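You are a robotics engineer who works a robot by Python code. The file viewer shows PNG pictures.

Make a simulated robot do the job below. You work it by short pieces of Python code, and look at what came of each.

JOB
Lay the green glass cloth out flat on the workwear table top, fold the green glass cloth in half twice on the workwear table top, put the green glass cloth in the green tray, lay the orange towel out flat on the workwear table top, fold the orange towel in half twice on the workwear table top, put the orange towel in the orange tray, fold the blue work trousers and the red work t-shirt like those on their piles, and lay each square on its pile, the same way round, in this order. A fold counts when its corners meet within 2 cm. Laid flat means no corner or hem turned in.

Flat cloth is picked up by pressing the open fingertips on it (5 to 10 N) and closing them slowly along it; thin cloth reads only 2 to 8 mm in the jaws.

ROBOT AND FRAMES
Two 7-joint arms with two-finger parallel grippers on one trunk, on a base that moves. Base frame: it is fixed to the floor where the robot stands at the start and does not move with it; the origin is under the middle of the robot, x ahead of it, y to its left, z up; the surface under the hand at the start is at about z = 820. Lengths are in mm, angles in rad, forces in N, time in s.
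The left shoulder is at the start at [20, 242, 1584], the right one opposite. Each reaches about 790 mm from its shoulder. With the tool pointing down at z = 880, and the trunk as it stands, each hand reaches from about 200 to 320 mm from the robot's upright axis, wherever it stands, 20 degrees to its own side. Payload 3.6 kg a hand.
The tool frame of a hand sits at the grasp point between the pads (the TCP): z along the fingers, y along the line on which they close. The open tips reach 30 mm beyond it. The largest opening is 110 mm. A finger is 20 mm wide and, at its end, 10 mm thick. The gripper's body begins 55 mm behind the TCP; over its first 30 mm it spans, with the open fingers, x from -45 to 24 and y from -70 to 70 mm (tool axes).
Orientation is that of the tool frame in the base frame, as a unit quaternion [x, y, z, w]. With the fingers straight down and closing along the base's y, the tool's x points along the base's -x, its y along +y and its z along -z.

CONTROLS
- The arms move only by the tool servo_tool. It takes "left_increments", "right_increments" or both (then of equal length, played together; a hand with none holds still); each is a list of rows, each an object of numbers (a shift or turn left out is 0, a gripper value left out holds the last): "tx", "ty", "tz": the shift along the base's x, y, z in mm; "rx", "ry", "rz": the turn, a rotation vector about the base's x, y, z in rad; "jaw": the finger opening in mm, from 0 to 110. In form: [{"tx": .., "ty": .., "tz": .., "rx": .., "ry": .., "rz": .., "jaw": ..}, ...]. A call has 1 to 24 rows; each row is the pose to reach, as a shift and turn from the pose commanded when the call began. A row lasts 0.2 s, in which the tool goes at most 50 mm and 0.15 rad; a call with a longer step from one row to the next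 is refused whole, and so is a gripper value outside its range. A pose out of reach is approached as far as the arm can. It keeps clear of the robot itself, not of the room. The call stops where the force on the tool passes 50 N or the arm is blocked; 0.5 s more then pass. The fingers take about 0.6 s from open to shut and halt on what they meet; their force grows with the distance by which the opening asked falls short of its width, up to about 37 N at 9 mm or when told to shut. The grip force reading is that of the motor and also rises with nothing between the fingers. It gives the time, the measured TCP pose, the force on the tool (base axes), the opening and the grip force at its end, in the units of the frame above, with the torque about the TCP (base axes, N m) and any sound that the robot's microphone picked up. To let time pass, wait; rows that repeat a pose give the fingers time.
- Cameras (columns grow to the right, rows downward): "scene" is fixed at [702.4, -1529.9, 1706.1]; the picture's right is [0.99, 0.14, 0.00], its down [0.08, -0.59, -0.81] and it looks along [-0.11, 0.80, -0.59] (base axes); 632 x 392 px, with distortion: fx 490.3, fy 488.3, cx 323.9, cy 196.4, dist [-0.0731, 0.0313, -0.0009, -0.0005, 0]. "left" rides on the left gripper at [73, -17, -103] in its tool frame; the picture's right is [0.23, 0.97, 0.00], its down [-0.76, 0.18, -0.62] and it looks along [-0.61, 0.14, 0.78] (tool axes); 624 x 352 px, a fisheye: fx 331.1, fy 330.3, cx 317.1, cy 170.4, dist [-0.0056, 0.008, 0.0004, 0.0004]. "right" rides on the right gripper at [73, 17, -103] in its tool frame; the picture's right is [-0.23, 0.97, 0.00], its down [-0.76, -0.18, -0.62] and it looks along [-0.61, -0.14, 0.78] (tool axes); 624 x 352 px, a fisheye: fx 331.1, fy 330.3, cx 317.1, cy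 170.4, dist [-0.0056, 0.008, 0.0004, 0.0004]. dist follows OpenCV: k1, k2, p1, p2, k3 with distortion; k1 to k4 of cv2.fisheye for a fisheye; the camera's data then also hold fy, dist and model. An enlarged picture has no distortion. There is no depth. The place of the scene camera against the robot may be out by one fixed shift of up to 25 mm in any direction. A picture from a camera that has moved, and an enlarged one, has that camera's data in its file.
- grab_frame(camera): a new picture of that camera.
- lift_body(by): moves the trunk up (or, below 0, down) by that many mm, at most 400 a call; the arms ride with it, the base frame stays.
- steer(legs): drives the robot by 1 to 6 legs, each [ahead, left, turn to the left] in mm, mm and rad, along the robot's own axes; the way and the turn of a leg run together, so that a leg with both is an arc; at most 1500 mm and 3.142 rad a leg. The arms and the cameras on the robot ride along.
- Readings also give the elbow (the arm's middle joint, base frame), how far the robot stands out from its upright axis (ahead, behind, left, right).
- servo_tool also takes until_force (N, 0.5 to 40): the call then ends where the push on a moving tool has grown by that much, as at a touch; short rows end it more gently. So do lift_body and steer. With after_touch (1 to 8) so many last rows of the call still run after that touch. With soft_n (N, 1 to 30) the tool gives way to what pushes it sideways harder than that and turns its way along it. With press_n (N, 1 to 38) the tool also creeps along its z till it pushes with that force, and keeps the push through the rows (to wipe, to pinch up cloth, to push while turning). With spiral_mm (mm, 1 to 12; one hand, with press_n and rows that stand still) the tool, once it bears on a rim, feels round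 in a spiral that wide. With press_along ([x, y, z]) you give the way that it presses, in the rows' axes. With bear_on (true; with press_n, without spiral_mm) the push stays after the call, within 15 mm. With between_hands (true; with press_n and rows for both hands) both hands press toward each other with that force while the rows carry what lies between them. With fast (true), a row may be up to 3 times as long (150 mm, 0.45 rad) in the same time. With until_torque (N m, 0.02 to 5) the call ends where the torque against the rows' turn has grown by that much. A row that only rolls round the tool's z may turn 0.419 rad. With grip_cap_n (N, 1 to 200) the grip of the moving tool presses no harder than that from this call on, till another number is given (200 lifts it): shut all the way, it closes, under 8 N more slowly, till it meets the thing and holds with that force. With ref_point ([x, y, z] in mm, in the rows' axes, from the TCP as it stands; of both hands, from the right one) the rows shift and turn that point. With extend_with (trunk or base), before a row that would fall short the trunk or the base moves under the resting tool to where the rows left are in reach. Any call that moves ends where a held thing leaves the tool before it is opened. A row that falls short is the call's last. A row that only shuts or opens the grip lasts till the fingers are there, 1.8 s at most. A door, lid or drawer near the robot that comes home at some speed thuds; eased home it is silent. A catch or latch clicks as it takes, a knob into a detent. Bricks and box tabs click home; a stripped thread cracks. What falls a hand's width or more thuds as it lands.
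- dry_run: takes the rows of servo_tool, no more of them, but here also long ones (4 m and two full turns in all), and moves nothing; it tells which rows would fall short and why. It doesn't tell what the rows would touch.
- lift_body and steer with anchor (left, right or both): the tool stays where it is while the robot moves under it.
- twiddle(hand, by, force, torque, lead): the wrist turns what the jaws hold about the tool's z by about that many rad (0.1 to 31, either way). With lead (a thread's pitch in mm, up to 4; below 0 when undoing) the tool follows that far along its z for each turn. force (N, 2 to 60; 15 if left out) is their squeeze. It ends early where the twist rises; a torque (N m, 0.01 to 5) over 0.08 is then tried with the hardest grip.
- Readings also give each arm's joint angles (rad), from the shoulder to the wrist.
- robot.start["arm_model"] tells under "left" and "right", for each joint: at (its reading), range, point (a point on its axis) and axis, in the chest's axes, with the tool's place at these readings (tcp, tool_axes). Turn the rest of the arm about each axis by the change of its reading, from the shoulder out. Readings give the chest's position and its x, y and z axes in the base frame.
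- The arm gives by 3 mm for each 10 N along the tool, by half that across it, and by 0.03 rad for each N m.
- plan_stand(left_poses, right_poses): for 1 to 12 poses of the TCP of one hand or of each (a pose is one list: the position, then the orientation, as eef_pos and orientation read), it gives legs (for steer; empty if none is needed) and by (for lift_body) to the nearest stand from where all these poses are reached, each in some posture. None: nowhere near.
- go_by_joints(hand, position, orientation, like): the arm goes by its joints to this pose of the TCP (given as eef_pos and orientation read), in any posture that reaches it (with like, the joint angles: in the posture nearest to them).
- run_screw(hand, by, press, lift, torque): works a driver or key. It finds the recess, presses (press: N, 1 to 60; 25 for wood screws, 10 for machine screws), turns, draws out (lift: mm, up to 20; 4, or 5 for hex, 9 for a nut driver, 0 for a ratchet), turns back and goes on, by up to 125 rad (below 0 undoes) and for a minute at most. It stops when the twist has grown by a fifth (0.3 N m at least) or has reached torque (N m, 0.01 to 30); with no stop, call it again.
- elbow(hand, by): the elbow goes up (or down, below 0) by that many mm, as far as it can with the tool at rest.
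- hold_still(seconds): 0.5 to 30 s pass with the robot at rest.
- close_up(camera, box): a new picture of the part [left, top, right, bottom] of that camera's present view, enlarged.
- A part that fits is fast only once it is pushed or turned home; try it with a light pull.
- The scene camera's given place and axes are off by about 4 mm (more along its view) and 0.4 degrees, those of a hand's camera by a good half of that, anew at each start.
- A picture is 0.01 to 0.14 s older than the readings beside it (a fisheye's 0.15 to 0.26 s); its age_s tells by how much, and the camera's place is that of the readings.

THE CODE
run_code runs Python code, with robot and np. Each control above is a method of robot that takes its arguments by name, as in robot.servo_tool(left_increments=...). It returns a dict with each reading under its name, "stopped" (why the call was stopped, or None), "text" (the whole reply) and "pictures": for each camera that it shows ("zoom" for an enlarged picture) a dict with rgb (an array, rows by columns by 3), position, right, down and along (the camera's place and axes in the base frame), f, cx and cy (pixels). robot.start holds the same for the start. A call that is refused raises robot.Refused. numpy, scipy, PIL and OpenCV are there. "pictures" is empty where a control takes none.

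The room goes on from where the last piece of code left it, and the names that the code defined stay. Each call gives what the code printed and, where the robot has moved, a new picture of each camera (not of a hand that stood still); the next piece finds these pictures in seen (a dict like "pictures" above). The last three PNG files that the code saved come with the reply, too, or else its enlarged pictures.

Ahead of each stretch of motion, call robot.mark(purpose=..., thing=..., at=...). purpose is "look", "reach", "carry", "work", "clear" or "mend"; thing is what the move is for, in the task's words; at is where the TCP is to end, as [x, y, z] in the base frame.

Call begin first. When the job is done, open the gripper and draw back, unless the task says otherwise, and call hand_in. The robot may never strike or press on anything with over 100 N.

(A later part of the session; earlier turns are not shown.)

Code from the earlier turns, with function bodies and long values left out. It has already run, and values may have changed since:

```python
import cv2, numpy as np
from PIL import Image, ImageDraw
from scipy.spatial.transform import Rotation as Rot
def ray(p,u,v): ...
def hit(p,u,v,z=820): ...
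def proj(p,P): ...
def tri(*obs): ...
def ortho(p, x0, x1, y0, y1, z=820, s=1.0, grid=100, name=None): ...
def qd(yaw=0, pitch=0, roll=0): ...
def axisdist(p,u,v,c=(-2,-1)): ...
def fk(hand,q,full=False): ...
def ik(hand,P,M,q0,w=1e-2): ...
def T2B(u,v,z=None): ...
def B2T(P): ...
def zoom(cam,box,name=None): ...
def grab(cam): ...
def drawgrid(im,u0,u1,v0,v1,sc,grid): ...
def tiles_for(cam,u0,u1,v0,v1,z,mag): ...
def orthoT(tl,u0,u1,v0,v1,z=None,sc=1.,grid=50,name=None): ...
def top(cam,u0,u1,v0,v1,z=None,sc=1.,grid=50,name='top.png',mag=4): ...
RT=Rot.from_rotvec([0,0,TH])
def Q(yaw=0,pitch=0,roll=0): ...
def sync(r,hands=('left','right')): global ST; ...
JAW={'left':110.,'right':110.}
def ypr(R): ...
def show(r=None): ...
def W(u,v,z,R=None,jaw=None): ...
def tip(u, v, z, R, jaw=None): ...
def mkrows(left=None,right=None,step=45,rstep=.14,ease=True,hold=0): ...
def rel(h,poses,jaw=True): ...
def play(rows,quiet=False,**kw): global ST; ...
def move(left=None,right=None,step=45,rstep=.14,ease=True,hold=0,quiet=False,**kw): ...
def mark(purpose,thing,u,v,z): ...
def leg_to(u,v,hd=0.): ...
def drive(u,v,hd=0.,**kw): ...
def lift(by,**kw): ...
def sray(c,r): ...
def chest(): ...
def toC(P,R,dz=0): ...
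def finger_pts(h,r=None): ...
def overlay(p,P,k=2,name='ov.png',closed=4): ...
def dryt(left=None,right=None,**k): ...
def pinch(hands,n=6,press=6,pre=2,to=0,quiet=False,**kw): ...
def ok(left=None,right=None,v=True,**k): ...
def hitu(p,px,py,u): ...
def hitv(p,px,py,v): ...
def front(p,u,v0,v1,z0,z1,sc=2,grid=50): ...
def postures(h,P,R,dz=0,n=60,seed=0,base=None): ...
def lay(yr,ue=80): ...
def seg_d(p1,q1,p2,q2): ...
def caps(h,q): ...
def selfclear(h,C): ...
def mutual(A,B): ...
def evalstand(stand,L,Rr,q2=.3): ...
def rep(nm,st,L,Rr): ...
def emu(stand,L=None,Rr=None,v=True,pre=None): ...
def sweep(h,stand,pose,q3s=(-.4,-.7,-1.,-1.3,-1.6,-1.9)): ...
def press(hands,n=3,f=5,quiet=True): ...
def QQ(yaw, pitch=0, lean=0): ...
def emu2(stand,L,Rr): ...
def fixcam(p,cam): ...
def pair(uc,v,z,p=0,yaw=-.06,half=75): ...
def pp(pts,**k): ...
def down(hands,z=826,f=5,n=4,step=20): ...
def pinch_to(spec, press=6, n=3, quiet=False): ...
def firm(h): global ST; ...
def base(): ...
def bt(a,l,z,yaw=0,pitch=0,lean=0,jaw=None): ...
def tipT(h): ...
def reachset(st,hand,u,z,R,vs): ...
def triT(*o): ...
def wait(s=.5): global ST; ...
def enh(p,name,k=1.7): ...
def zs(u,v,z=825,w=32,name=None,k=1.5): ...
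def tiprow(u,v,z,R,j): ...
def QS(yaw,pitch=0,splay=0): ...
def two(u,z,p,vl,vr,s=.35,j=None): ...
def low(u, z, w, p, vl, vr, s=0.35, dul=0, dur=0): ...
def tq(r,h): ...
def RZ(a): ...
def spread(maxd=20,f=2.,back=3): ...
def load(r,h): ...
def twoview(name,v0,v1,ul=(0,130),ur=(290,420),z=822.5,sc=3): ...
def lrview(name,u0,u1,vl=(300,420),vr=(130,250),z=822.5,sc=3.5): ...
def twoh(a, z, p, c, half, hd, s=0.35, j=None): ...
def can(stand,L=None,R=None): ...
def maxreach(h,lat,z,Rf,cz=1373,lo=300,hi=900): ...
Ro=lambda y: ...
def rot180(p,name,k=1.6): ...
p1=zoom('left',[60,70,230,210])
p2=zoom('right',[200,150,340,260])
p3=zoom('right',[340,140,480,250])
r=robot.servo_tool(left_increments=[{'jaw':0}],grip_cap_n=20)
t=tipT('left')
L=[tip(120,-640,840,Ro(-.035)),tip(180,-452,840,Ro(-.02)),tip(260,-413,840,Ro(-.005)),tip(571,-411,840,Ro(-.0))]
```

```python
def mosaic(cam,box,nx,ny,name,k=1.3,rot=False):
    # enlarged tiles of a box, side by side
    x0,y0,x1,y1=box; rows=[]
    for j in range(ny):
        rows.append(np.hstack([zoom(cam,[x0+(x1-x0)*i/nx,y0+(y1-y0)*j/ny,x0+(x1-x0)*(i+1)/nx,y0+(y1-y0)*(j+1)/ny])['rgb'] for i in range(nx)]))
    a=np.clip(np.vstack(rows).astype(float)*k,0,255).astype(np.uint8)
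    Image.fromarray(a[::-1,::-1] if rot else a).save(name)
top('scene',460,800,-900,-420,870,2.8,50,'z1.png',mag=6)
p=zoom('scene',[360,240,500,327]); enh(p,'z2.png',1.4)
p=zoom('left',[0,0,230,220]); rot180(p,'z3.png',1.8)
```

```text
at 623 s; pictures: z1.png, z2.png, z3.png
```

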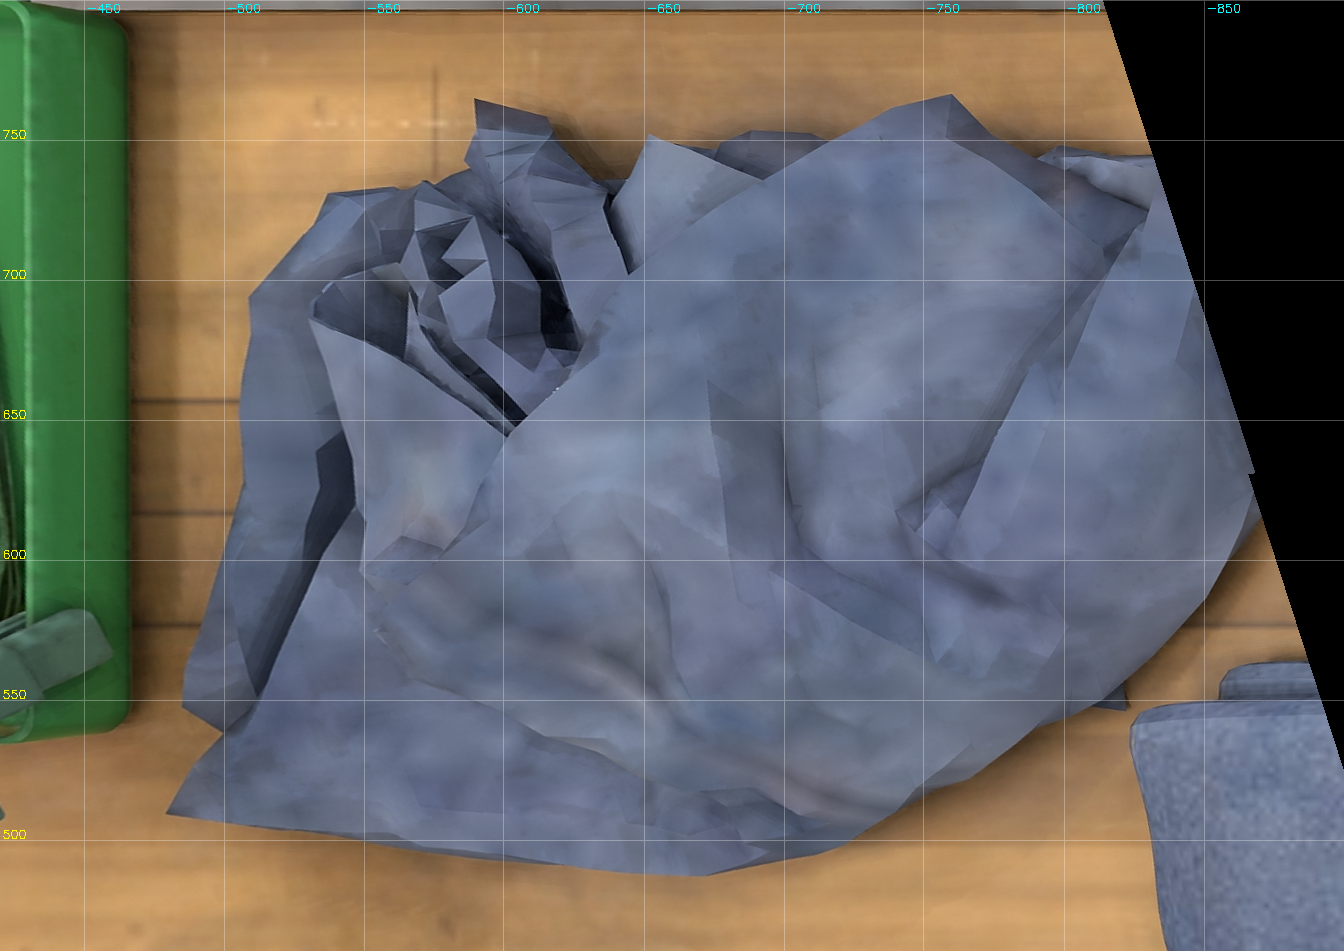

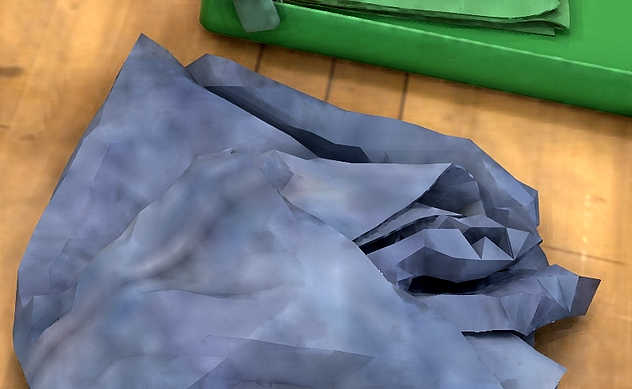

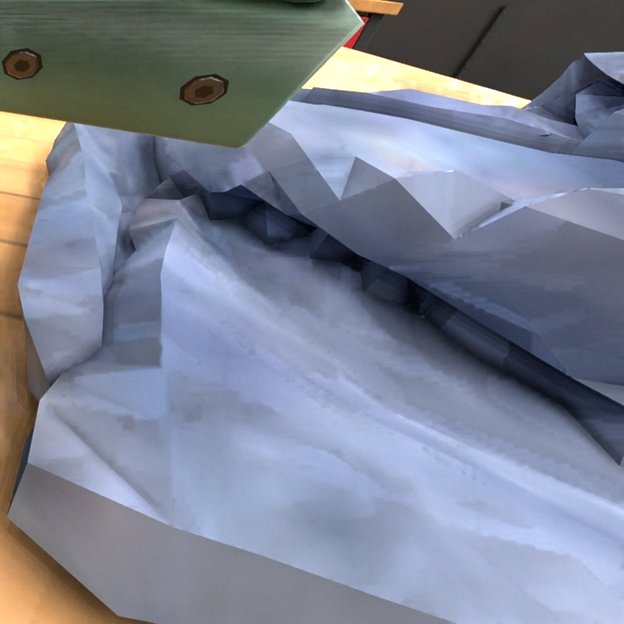

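```python
mark('clear','green tray',540,-415,910)
play({'left':[tiprow(571,-411,841,Ro(0),12),tiprow(570,-411,844,Ro(0),24),tiprow(565,-411,860,Ro(0),24),tiprow(553,-412,882,Ro(0),24)]},quiet=True,grip_cap_n=200)
mark('look','pile of blue work trousers',345,-700,885)
L=[tip(490,-430,905,QQ(-.2,.4,-.05),40),tip(400,-560,900,QQ(-.9,.2,-.3),80),tip(350,-720,858,QQ(-1.57,0,-.55),100)]
if ok(L): move(L,step=45,hold=2)
wait(.5)
p=grab('left'); rot180(p,'z1.png',1.5)
```

```text
L T [ 348.5 -707.1  884.9] ypr [-1.57  0.55 -0.  ] F [ 0.4 -0.6  0.1] w 99.7 gf 0.1 elb [ 277. -384. 1214.]
R T [  -4.1 -959.2  939.5] ypr [0.01 0.25 0.  ] F [0.2 0.7 0.2] w 99.1 gf 0.1 elb [ -337. -1012.  1118.]
base [-140.7 -635.8] -0.602 chest z 1373.8 t 627.6 stopped None
  > left joints allow a turn about the tool's z of: [2.793, -3.316] | stops so far: 1
at 628 s; pictures: scene, left, z1.png
```

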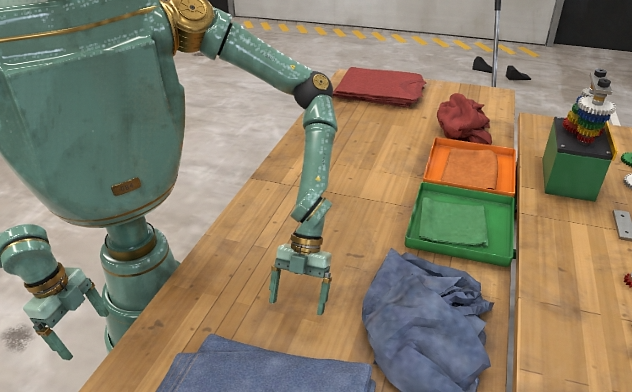

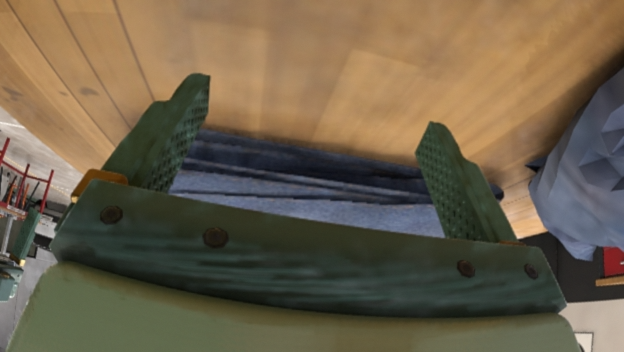

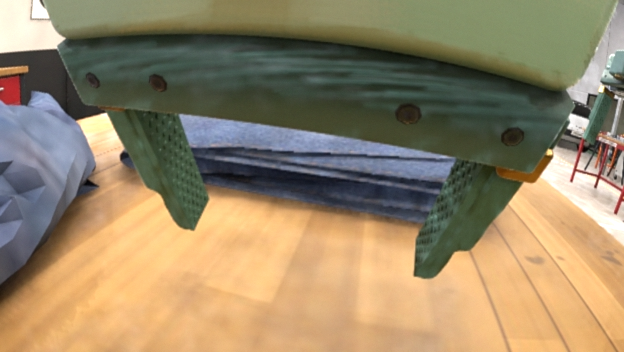

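```python
pm=zoom('left',[190,90,430,250]); rot180(pm,'z1.png',2.2)
r=robot.servo_tool(left_increments=[{'jaw':40}]); JAW['left']=40.; ST=r; wait(.5)
pn=zoom('left',[120,85,260,215]); rot180(pn,'z2.png',2.2)
pf=zoom('left',[395,130,525,250]); rot180(pf,'z3.png',2.2)
```

```text
at 629 s; pictures: scene, left, z1.png, z2.png, z3.png
```

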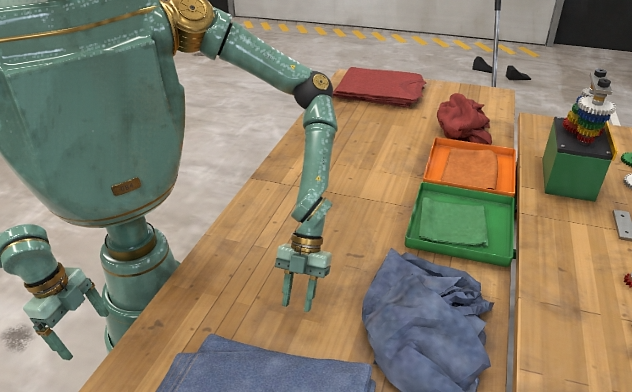

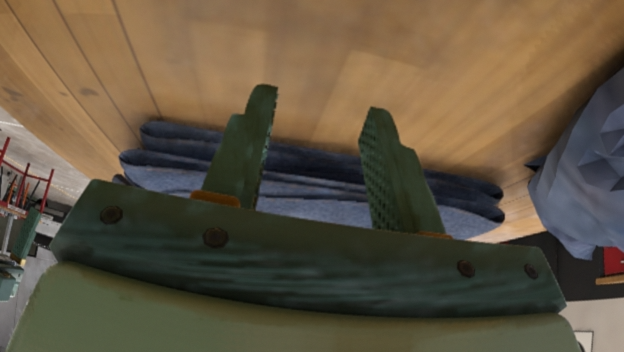

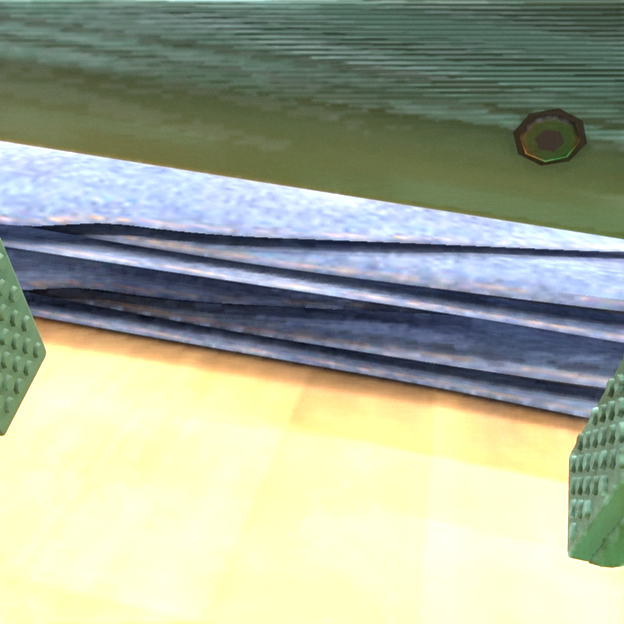

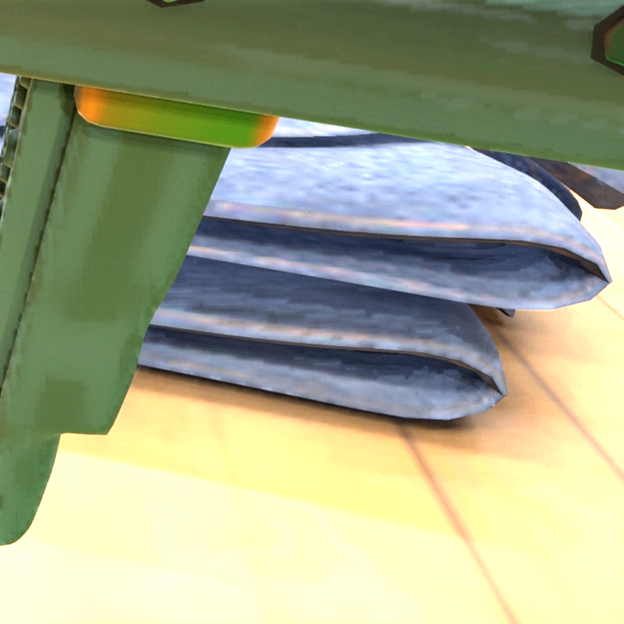

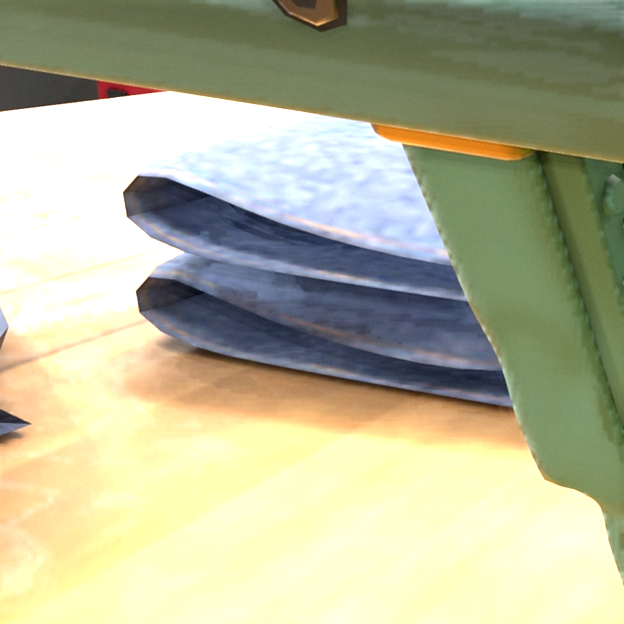

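```python
s1=zs(205,-850,850,50,'z1.png',1.3); s2=zs(540,-830,850,50,'z2.png',1.3)
pr1=zoom('right',[205,175,275,245]); pr2=zoom('right',[370,160,450,230])
a=np.hstack([np.array(pr2['rgb'])[::-1,::-1],np.array(pr1['rgb'])[::-1,::-1]]); Image.fromarray(np.clip(a*2.2,0,255).astype(np.uint8)).save('z3.png')
```

```text
at 629 s; pictures: z1.png, z2.png, z3.png
```

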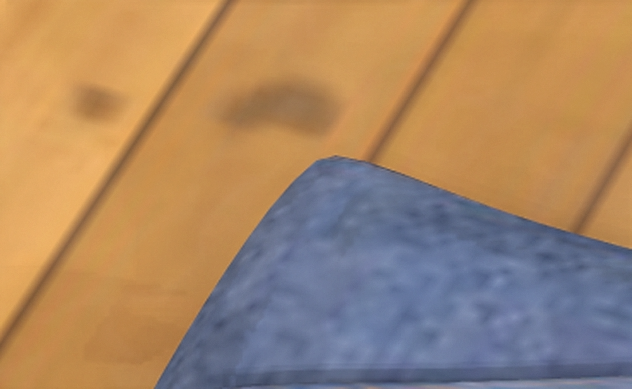

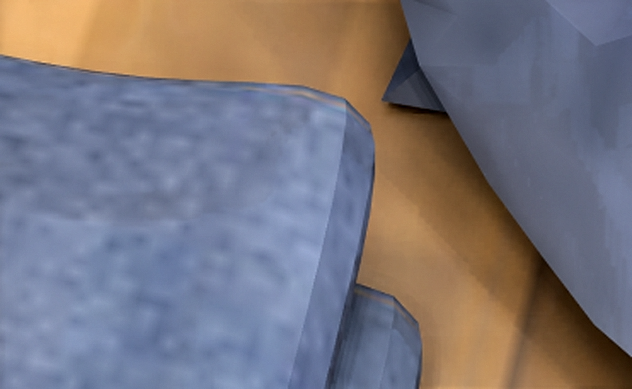

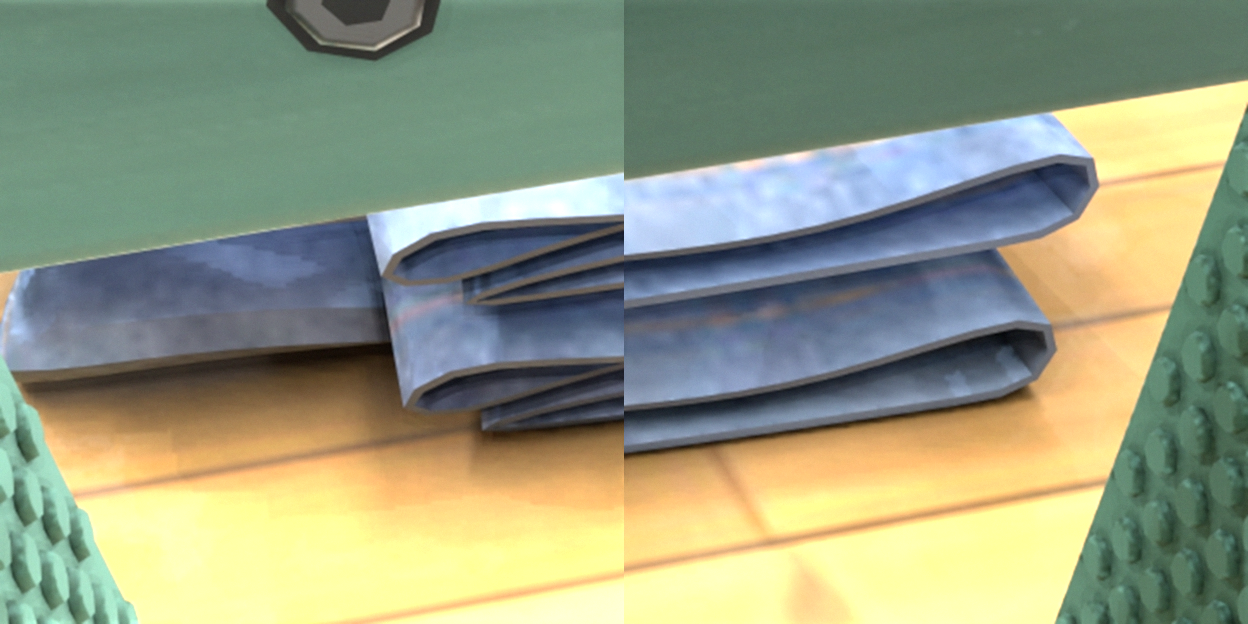

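```python
U=lambda x,y:(623-x,623-y)
print('far fold left, top',triT((pf,*U(137,177)),(s2,345,98)))
print('far fold left, mid',triT((pf,*U(124,196)),(s2,371,123)))
print('lower far fold top',triT((pf,*U(149,278)),(s2,395,296)))
print('near fold left tip',triT((pn,*U(610,282)),(p1,*U(160,298))))
print('lower near fold left tip',triT((pn,*U(506,395)),(p1,*U(120,350))), triT((pn,*U(506,395)),(pr2,*U(15,375))))
print('waist left top',triT((p1,*U(452,400)),(pr2,*U(385,276))))
print('waist left, lower half',triT((p1,*U(466,418)),(pr2,*U(470,303))))
print('lower pair waist left top',triT((p1,*U(381,454)),(pr2,*U(408,405))))
for nm,(x,y),u in(('waist right top pair',(1098-624,178),175),('waist right lower pair',(1056-624,348),175)):
    print(nm,[hitu(pr1,*U(x,y),uu).round(1) for uu in(165,175,185)])
```

```text
far fold left, top (array([ 540.2, -819.6,  864.7]), array([0.5, 0.5]))
far fold left, mid (array([ 544.5, -819.8,  860. ]), array([0.2, 0.2]))
lower far fold top (array([ 553.2, -833.8,  837. ]), array([0.3, 0.3]))
near fold left tip (array([ 207.3, -840.2,  856.4]), array([1.4, 1.4]))
lower near fold left tip (array([ 218.8, -838.3,  829.1]), array([1.6, 1.6])) (array([ 216.8, -843.5,  828. ]), array([0.6, 0.6]))
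waist left top (array([ 177.5, -905.5,  856.6]), array([0.6, 0.6]))
waist left, lower half (array([ 182.8, -915.3,  847.8]), array([0.1, 0.1]))
lower pair waist left top (array([ 186.5, -902.9,  829.5]), array([0.5, 0.5]))
waist right top pair [array([  165. , -1093.6,   863.2]), array([  175. , -1099.3,   857.3]), array([  185. , -1105. ,   851.4])]
waist right lower pair [array([  165. , -1090.9,   835.8]), array([  175. , -1096.5,   828.9]), array([  185. , -1102.1,   822. ])]
at 629 s; pictures: none, as the robot has not moved
```

```python
mark('reach','blue work trousers',490,-620,1080)
L=[tip(385,-690,930,QQ(-1.1,0,-.35),50),tip(450,-640,1020,QQ(-.4,.08,-.1),80),tip(490,-620,1050,Q(0,.12),100)]
if ok(L): move(L,step=45,hold=2)
wait(.5)
p=grab('left'); rot180(p,'z1.png',1.4)
top('left',460,800,-900,-420,880,2.8,50,'z2.png',mag=2.5);
```

```text
L T [ 488.3 -620.7 1080.2] ypr [-0.    0.11  0.  ] F [ 0.2 -0.4  0.1] w 99.7 gf 0.0 elb [ 319. -377. 1340.]
R T [  -4.2 -959.   939.5] ypr [0.01 0.25 0.  ] F [ 0.7 -0.1 -0.7] w 99.1 gf 0.0 elb [ -333. -1009.  1120.]
base [-140.7 -635.8] -0.602 chest z 1376.9 t 632.5 stopped None
  > left joints allow a turn about the tool's z of: [4.538, -1.396] | stops so far: 1
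at 633 s; pictures: scene, left, z1.png, z2.png
```

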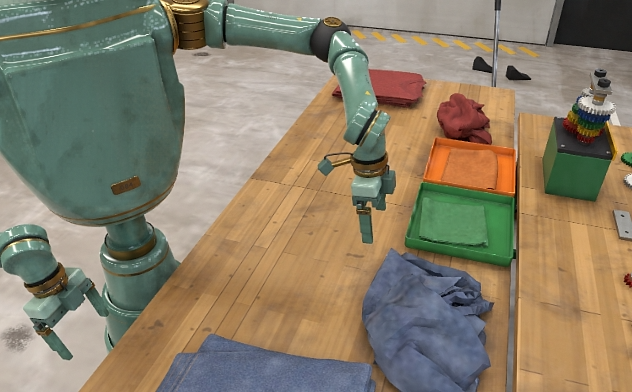

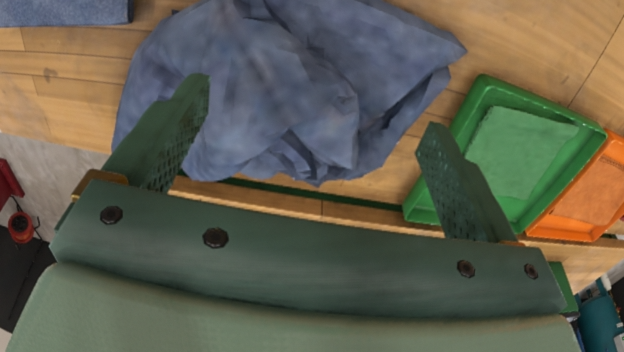

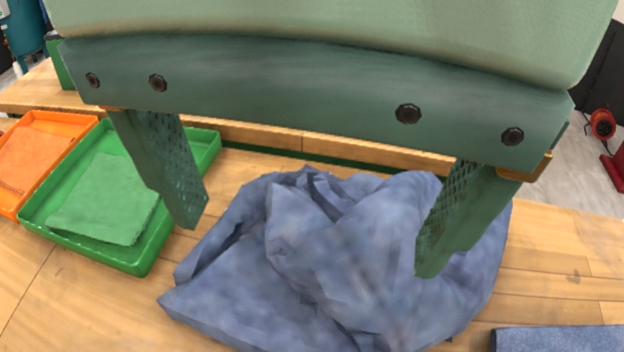

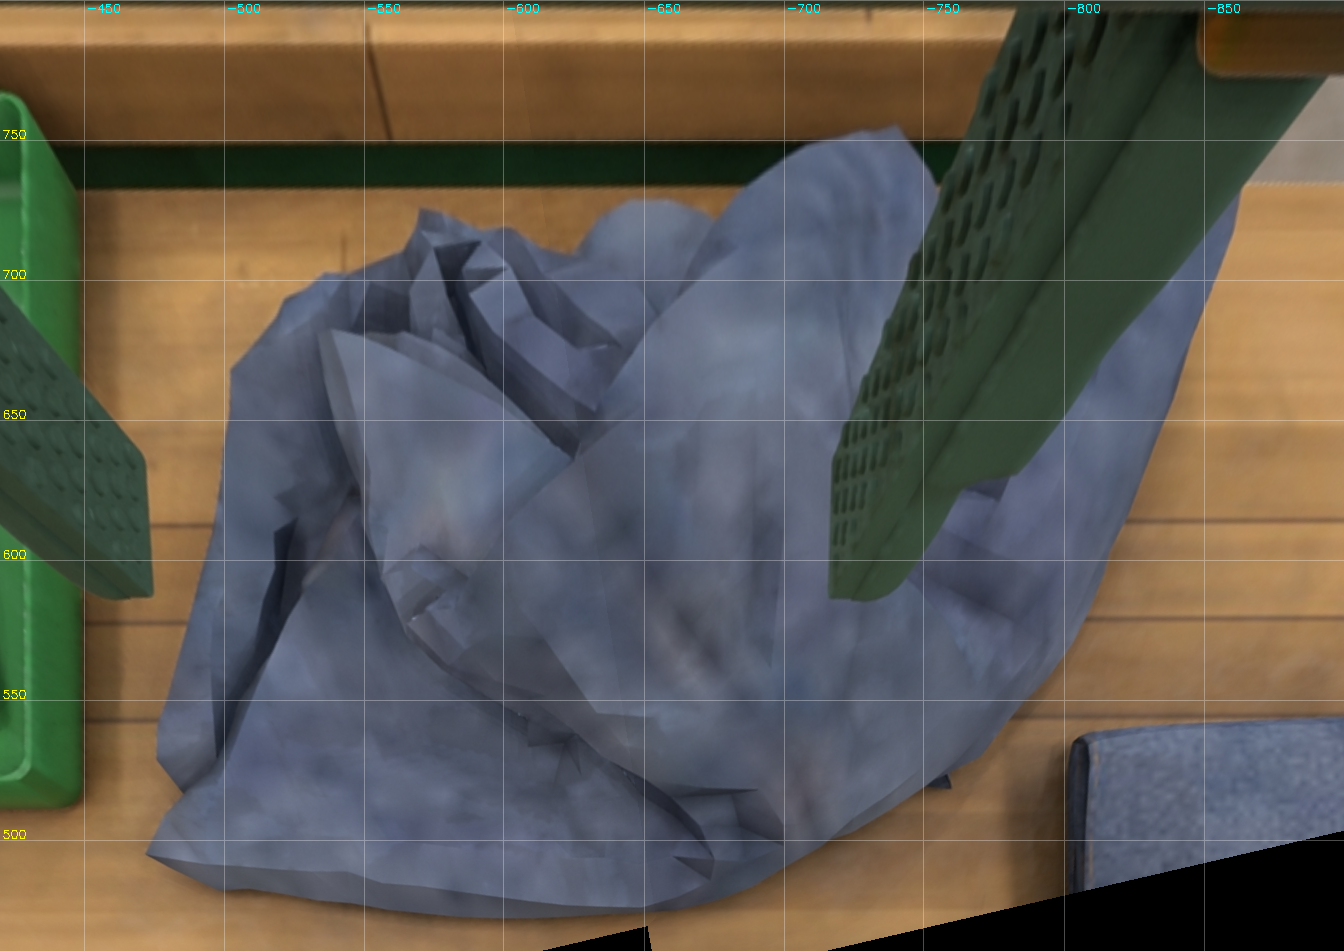

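```python
pa=zoom('left',[270,95,390,200]); rot180(pa,'z1.png',1.7)
pb=zs(690,-570,880,62,'z2.png',1.6)
```

```text
at 633 s; pictures: z1.png, z2.png
```

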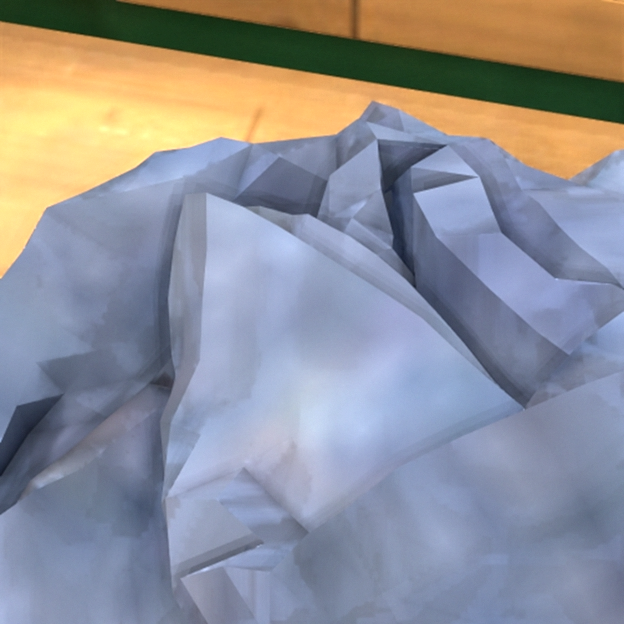

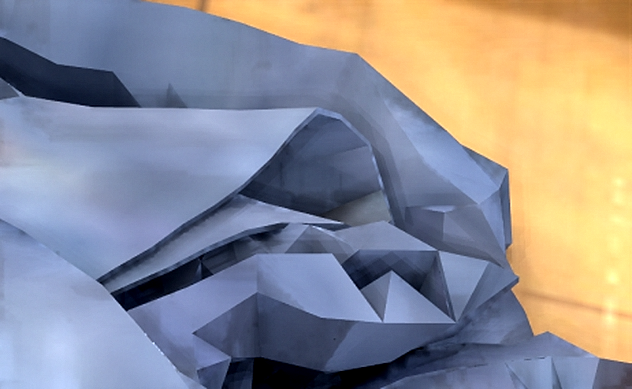

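```python
mark('reach','blue work trousers',562,-640,868)
Rg=Q(-.15,.5)
L=[tip(520,-630,960,Q(-.1,.35),84),tip(555,-637,885,Rg,80),tip(566,-639,866,Rg,80)]
print(ok(L+[tip(580,-641,840,Rg,80)]))
move(L,step=40,quiet=True)
r=move([tip(578,-641,843,Rg,80)],step=8,until_force=5,quiet=True); print(tipT('left'),r['stopped'],r['left_force'])
r=robot.servo_tool(left_increments=[{'jaw':0}]); JAW['left']=0.; ST=r; show(r)
zs(580,-640,860,160,'z1.png',1.4);
```

```text
True
[ 576.51 -642.18  846.18] None [-2.3, 0.9, 3.9]
L T [ 563.7 -639.9  871.6] ypr [-0.16  0.5   0.01] F [-3.7  0.4  4.5] w 12.0 gf 33.6 elb [ 284. -491. 1212.]
R T [  -5.3 -958.7  939.5] ypr [0.01 0.25 0.  ] F [ 0.2 -0.4  0.3] w 99.1 gf 0.1 elb [ -334. -1018.  1118.]
base [-140.7 -635.7] -0.602 chest z 1375.1 t 638.8 stopped None
  > left joints allow a turn about the tool's z of: [4.189, -1.92] | stops so far: 1
at 639 s; pictures: scene, left, z1.png
```

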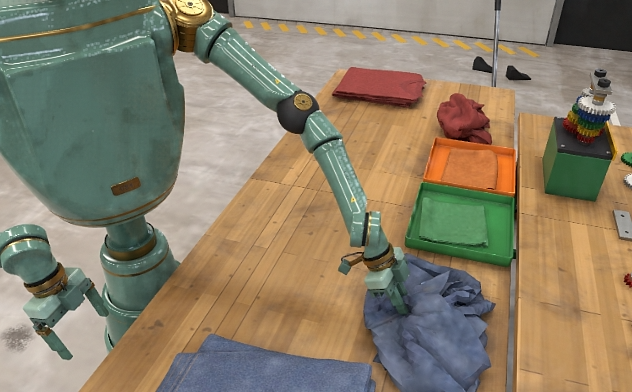

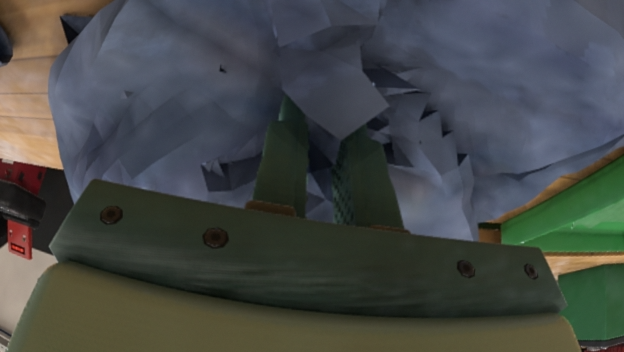

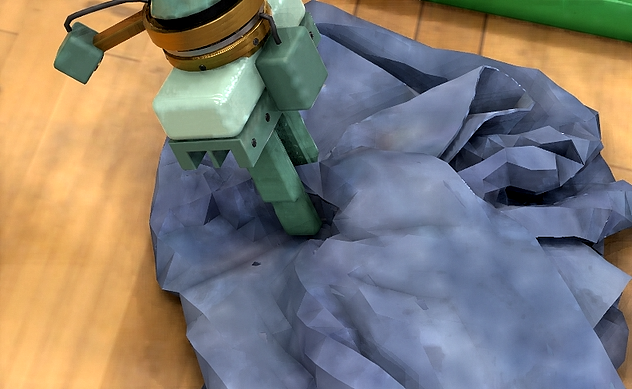

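```python
mark('carry','blue work trousers',330,-590,1260)
L=[tip(560,-635,930,Q(-.15,.55)),tip(520,-620,1060,Q(-.2,.7)),tip(440,-605,1170,Q(-.25,.85)),tip(350,-590,1240,Q(-.3,1.0))]
if ok(L): move(L,step=35,hold=1)
wait(.5); print(ST['left_mean force'])
zs(450,-620,1000,300,'z1.png',1.3);
```

```text
12 rows: left hand would fall short: row 11, 12 (row 11: joint 4 at its end (1 is at the shoulder); short by 43.0 mm and 0.052 rad; the last pose is in reach with the trunk moved by 150.0 mm; with extend_with the robot looks for a place from which the rows are in reach)
[-2.51, 1.3, 4.59]
at 640 s; pictures: scene, z1.png
```

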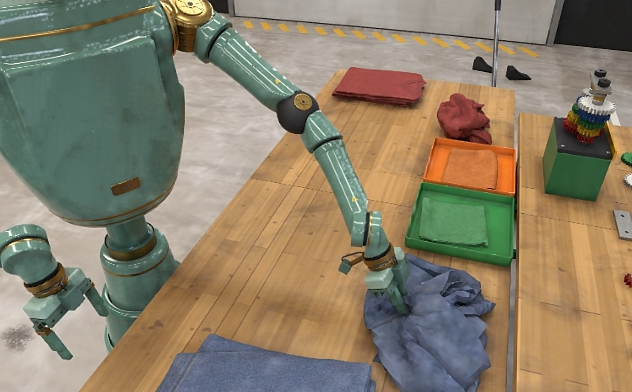

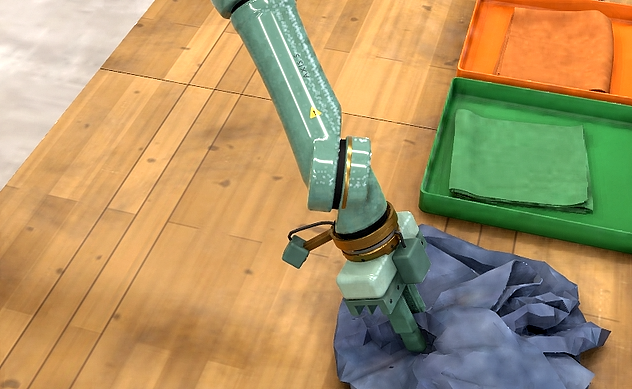

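```python
L=[tip(560,-635,930,Q(-.15,.55)),tip(520,-620,1020,Q(-.25,.7)),tip(470,-610,1100,Q(-.35,.85))]
if ok(L):
    move(L,step=35,quiet=True); lift(250)
wait(.5); print(ST['left_mean force'])
zs(450,-620,1050,330,'z1.png',1.3);
```

```text
L T [ 449.1 -602.4 1368.9] ypr [-0.34  0.84 -0.  ] F [ 1.5 -0.4 -4.7] w 8.4 gf 26.9 elb [ 250. -275. 1524.]
R T [  -4.9 -958.6 1188. ] ypr [0.01 0.24 0.  ] F [ 0.1  1.3 -0.1] w 99.1 gf 0.1 elb [ -328. -1041.  1391.]
base [-140.7 -635.8] -0.602 chest z 1624.9 t 646.5 stopped None
  > stops so far: 1
[0.29, 0.31, -5.59]
at 648 s; pictures: scene, right, left, z1.png
```

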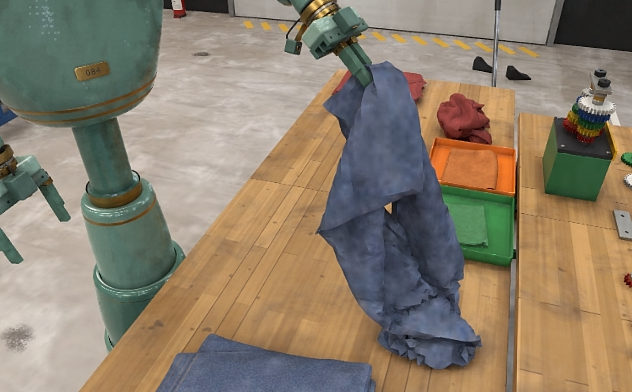

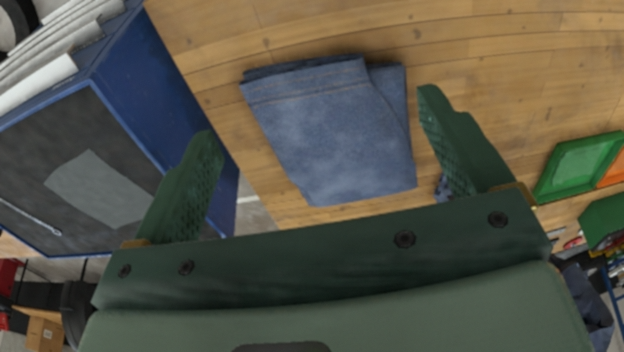

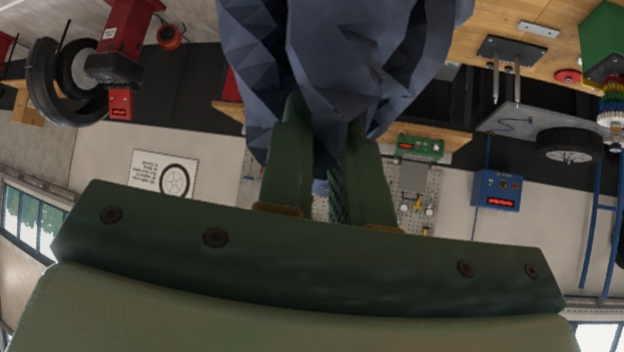

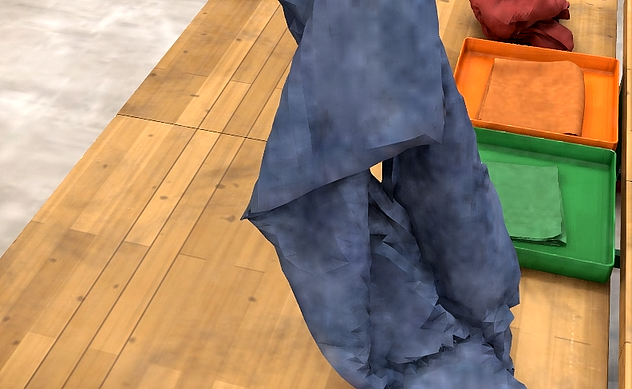

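```python
PILE_B=top('right',130,600,-1160,-770,858,2,50,'z1.png',mag=3)
def big(cam,box,name,k=1.4,rot=False):
    # two or more tiles stacked for a tall box
    x0,y0,x1,y1=box; w=x1-x0; h=w*392/632 if cam=='scene' else w; n=int(np.ceil((y1-y0)/h)); ims=[]
    for j in range(n):
        ya=min(y0+j*h,(392 if cam=='scene' else 352)-h); ims.append(zoom(cam,[x0,ya,x1,ya+h])['rgb'])
    a=np.clip(np.vstack(ims).astype(float)*k,0,255).astype(np.uint8); Image.fromarray(a[::-1,::-1] if rot else a).save(name)
big('scene',[300,45,500,380],'z2.png',1.6)
```

```text
at 648 s; pictures: z1.png, z2.png
```

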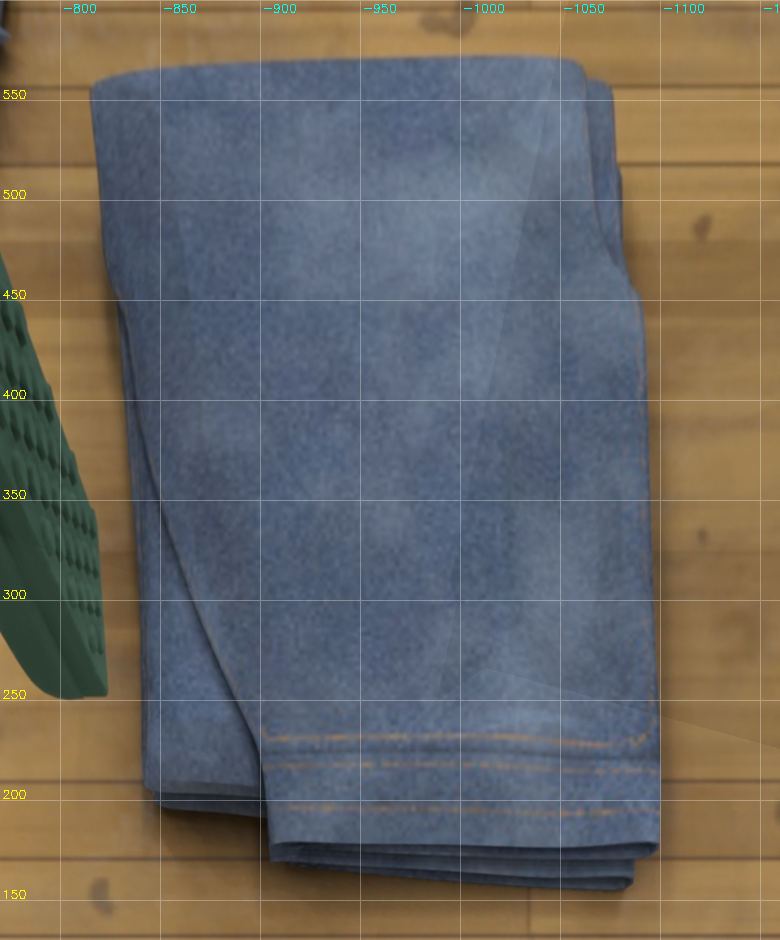

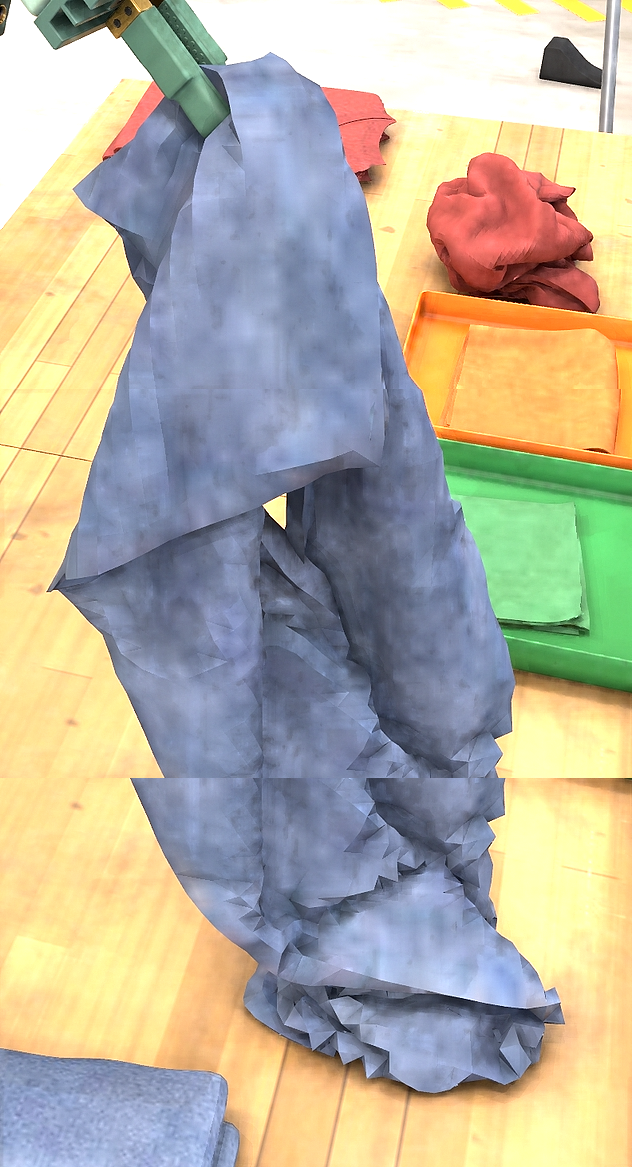

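```python
L=[tip(490,-615,1480,Q(-.4,1.1)),tip(490,-615,1700,Q(-.45,1.4))]
if ok(L): move(L,step=40,hold=1)
wait(1); print(ST['left_mean force'])
big('scene',[290,0,520,392],'z2.png',1.6)
```

```text
L T [ 463.2 -604.1 1705.2] ypr [-0.48  1.4   0.03] F [ 0.5  0.1 -6.7] w 8.6 gf 25.8 elb [ 267. -268. 1598.]
R T [  -4.4 -959.  1188.3] ypr [0.01 0.24 0.  ] F [-0.6 -0.4 -0.4] w 99.1 gf 0.0 elb [ -328. -1040.  1390.]
base [-140.7 -635.7] -0.602 chest z 1626.3 t 651.4 stopped None
  > left joints allow a turn about the tool's z of: [4.538, -2.967] | stops so far: 1
[0.22, -0.11, -6.44]
at 654 s; pictures: scene, left, z2.png
```

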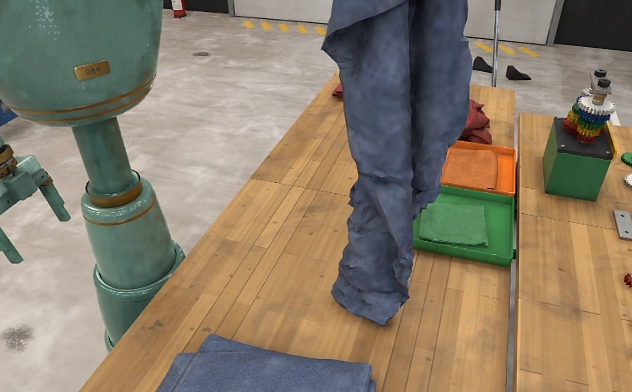

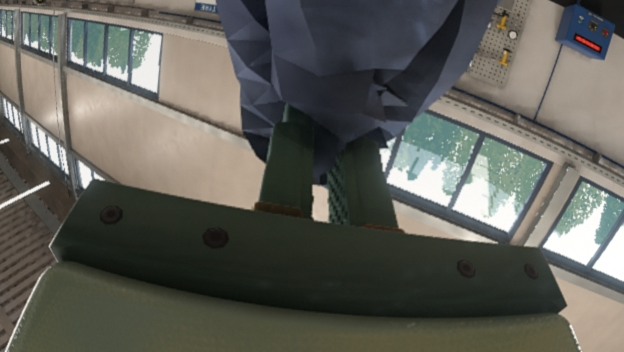

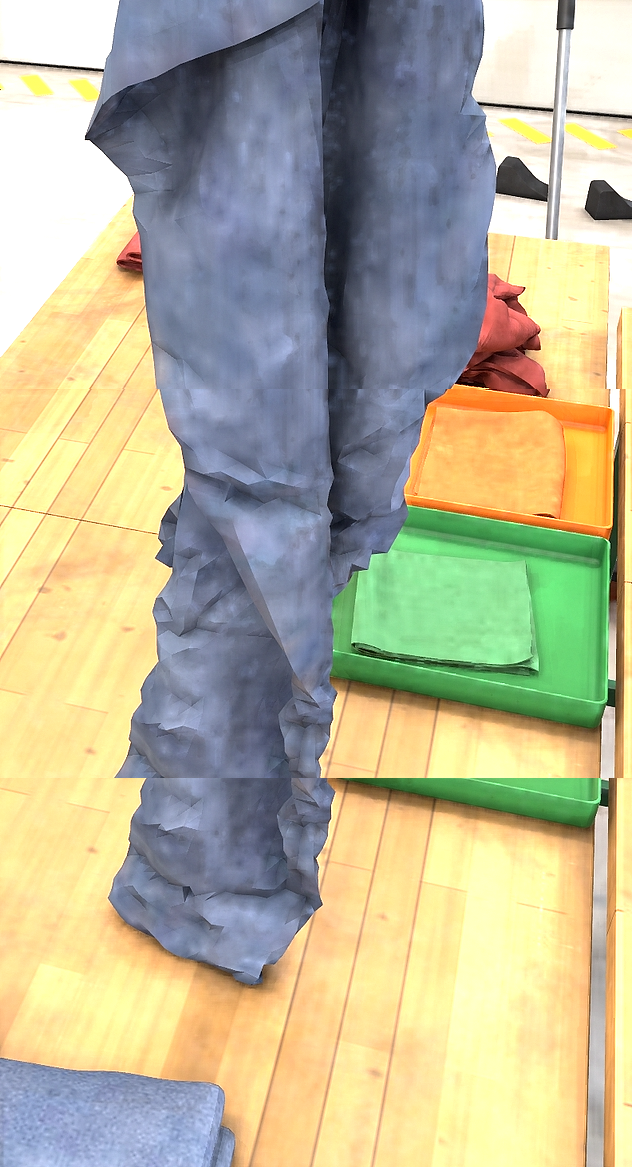

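```python
mark('carry','blue work trousers',210,-200,1800)
L=[bt(500,260,1790,0,1.45),bt(480,110,1800,0,1.5)]
R=[bt(250,-270,1280,.4,.7,0,90),bt(230,-290,1330,1.0,.6,0,80)]
print(ok(L))
print(base(),ST['right_joint angles'])
```

```text
True
(np.float64(-140.71667013225402), np.float64(-635.6533024942114), -0.6020000000000001) [0.143, 0.747, -0.815, 2.103, 1.014, -1.635, 0.826]
at 655 s; pictures: scene
```

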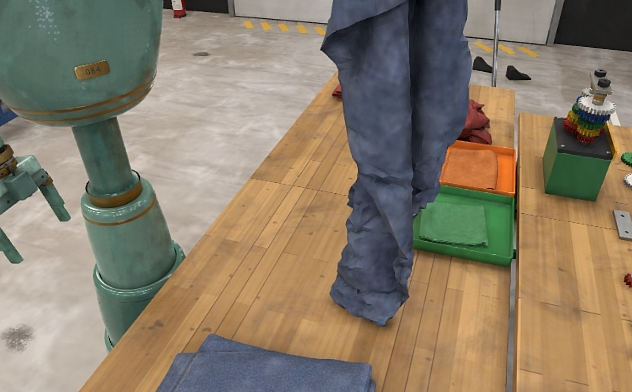

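```python
def OR(z,x):
    z=np.array(z,float); z/=np.linalg.norm(z); x=np.array(x,float); x-=z*(x@z); x/=np.linalg.norm(x)
    return RT*Rot.from_matrix(np.column_stack([x,np.cross(z,x),z]))
def HZ(az,el=0,cam='r'):
    # fingers pointing at azimuth az (table axes), el above level; camera on the right/left/up/down side
    z=np.array([np.cos(az)*np.cos(el),np.sin(az)*np.cos(el),np.sin(el)]); l=np.array([-np.sin(az),np.cos(az),0]); up=np.cross(z,l)
    return OR(z,{'r':-l,'l':l,'u':up,'d':-up}[cam] if isinstance(cam,str) else -up*np.cos(cam)-l*np.sin(cam))
def bp(a,l,z,R,j=None):
    bu,bv,hd=base(); return tip(bu+a*np.cos(hd)-l*np.sin(hd),bv+a*np.sin(hd)+l*np.cos(hd),z,Rot.from_rotvec([0,0,hd])*R,j)
L=[bp(505,310,1785,HZ(0,-.12,'d')),bp(500,250,1800,HZ(0,-.07,'d'))]
R=[bp(300,-300,1230,HZ(.3,-.8,.9),80),bp(330,-300,1330,HZ(.6,-.2,'r'),80)]
print(ok(L,R))
```

```text
True
at 655 s; pictures: scene
```

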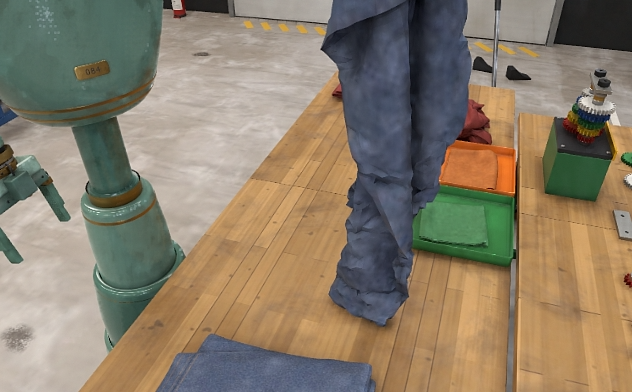

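```python
move(L,R,step=35,quiet=True)
drive(-250,-380,0); wait(2)
big('scene',[200,0,400,300],'z2.png',1.6)
p=grab('right'); a=np.clip(np.array(p['rgb'])*1.4,0,255).astype(np.uint8); Image.fromarray(a).rotate(-90,expand=True).resize((704,1248)).save('z1.png')
```

```text
L T [ 220.1 -131.9 1802.1] ypr [-0.06  1.5   0.05] F [ 0.1  0.3 -6.9] w 8.5 gf 25.9 elb [ -17.   93. 1634.]
R T [  52.2 -695.5 1335.8] ypr [ 2.17  0.   -1.37] F [-0.1 -0.3 -0.6] w 79.7 gf 0.0 elb [-220. -933. 1604.]
base [-251.9 -377. ] 0.0 chest z 1627.4 t 661.8 stopped None
  > stops so far: 1
at 666 s; pictures: scene, right, left, z2.png, z1.png
```

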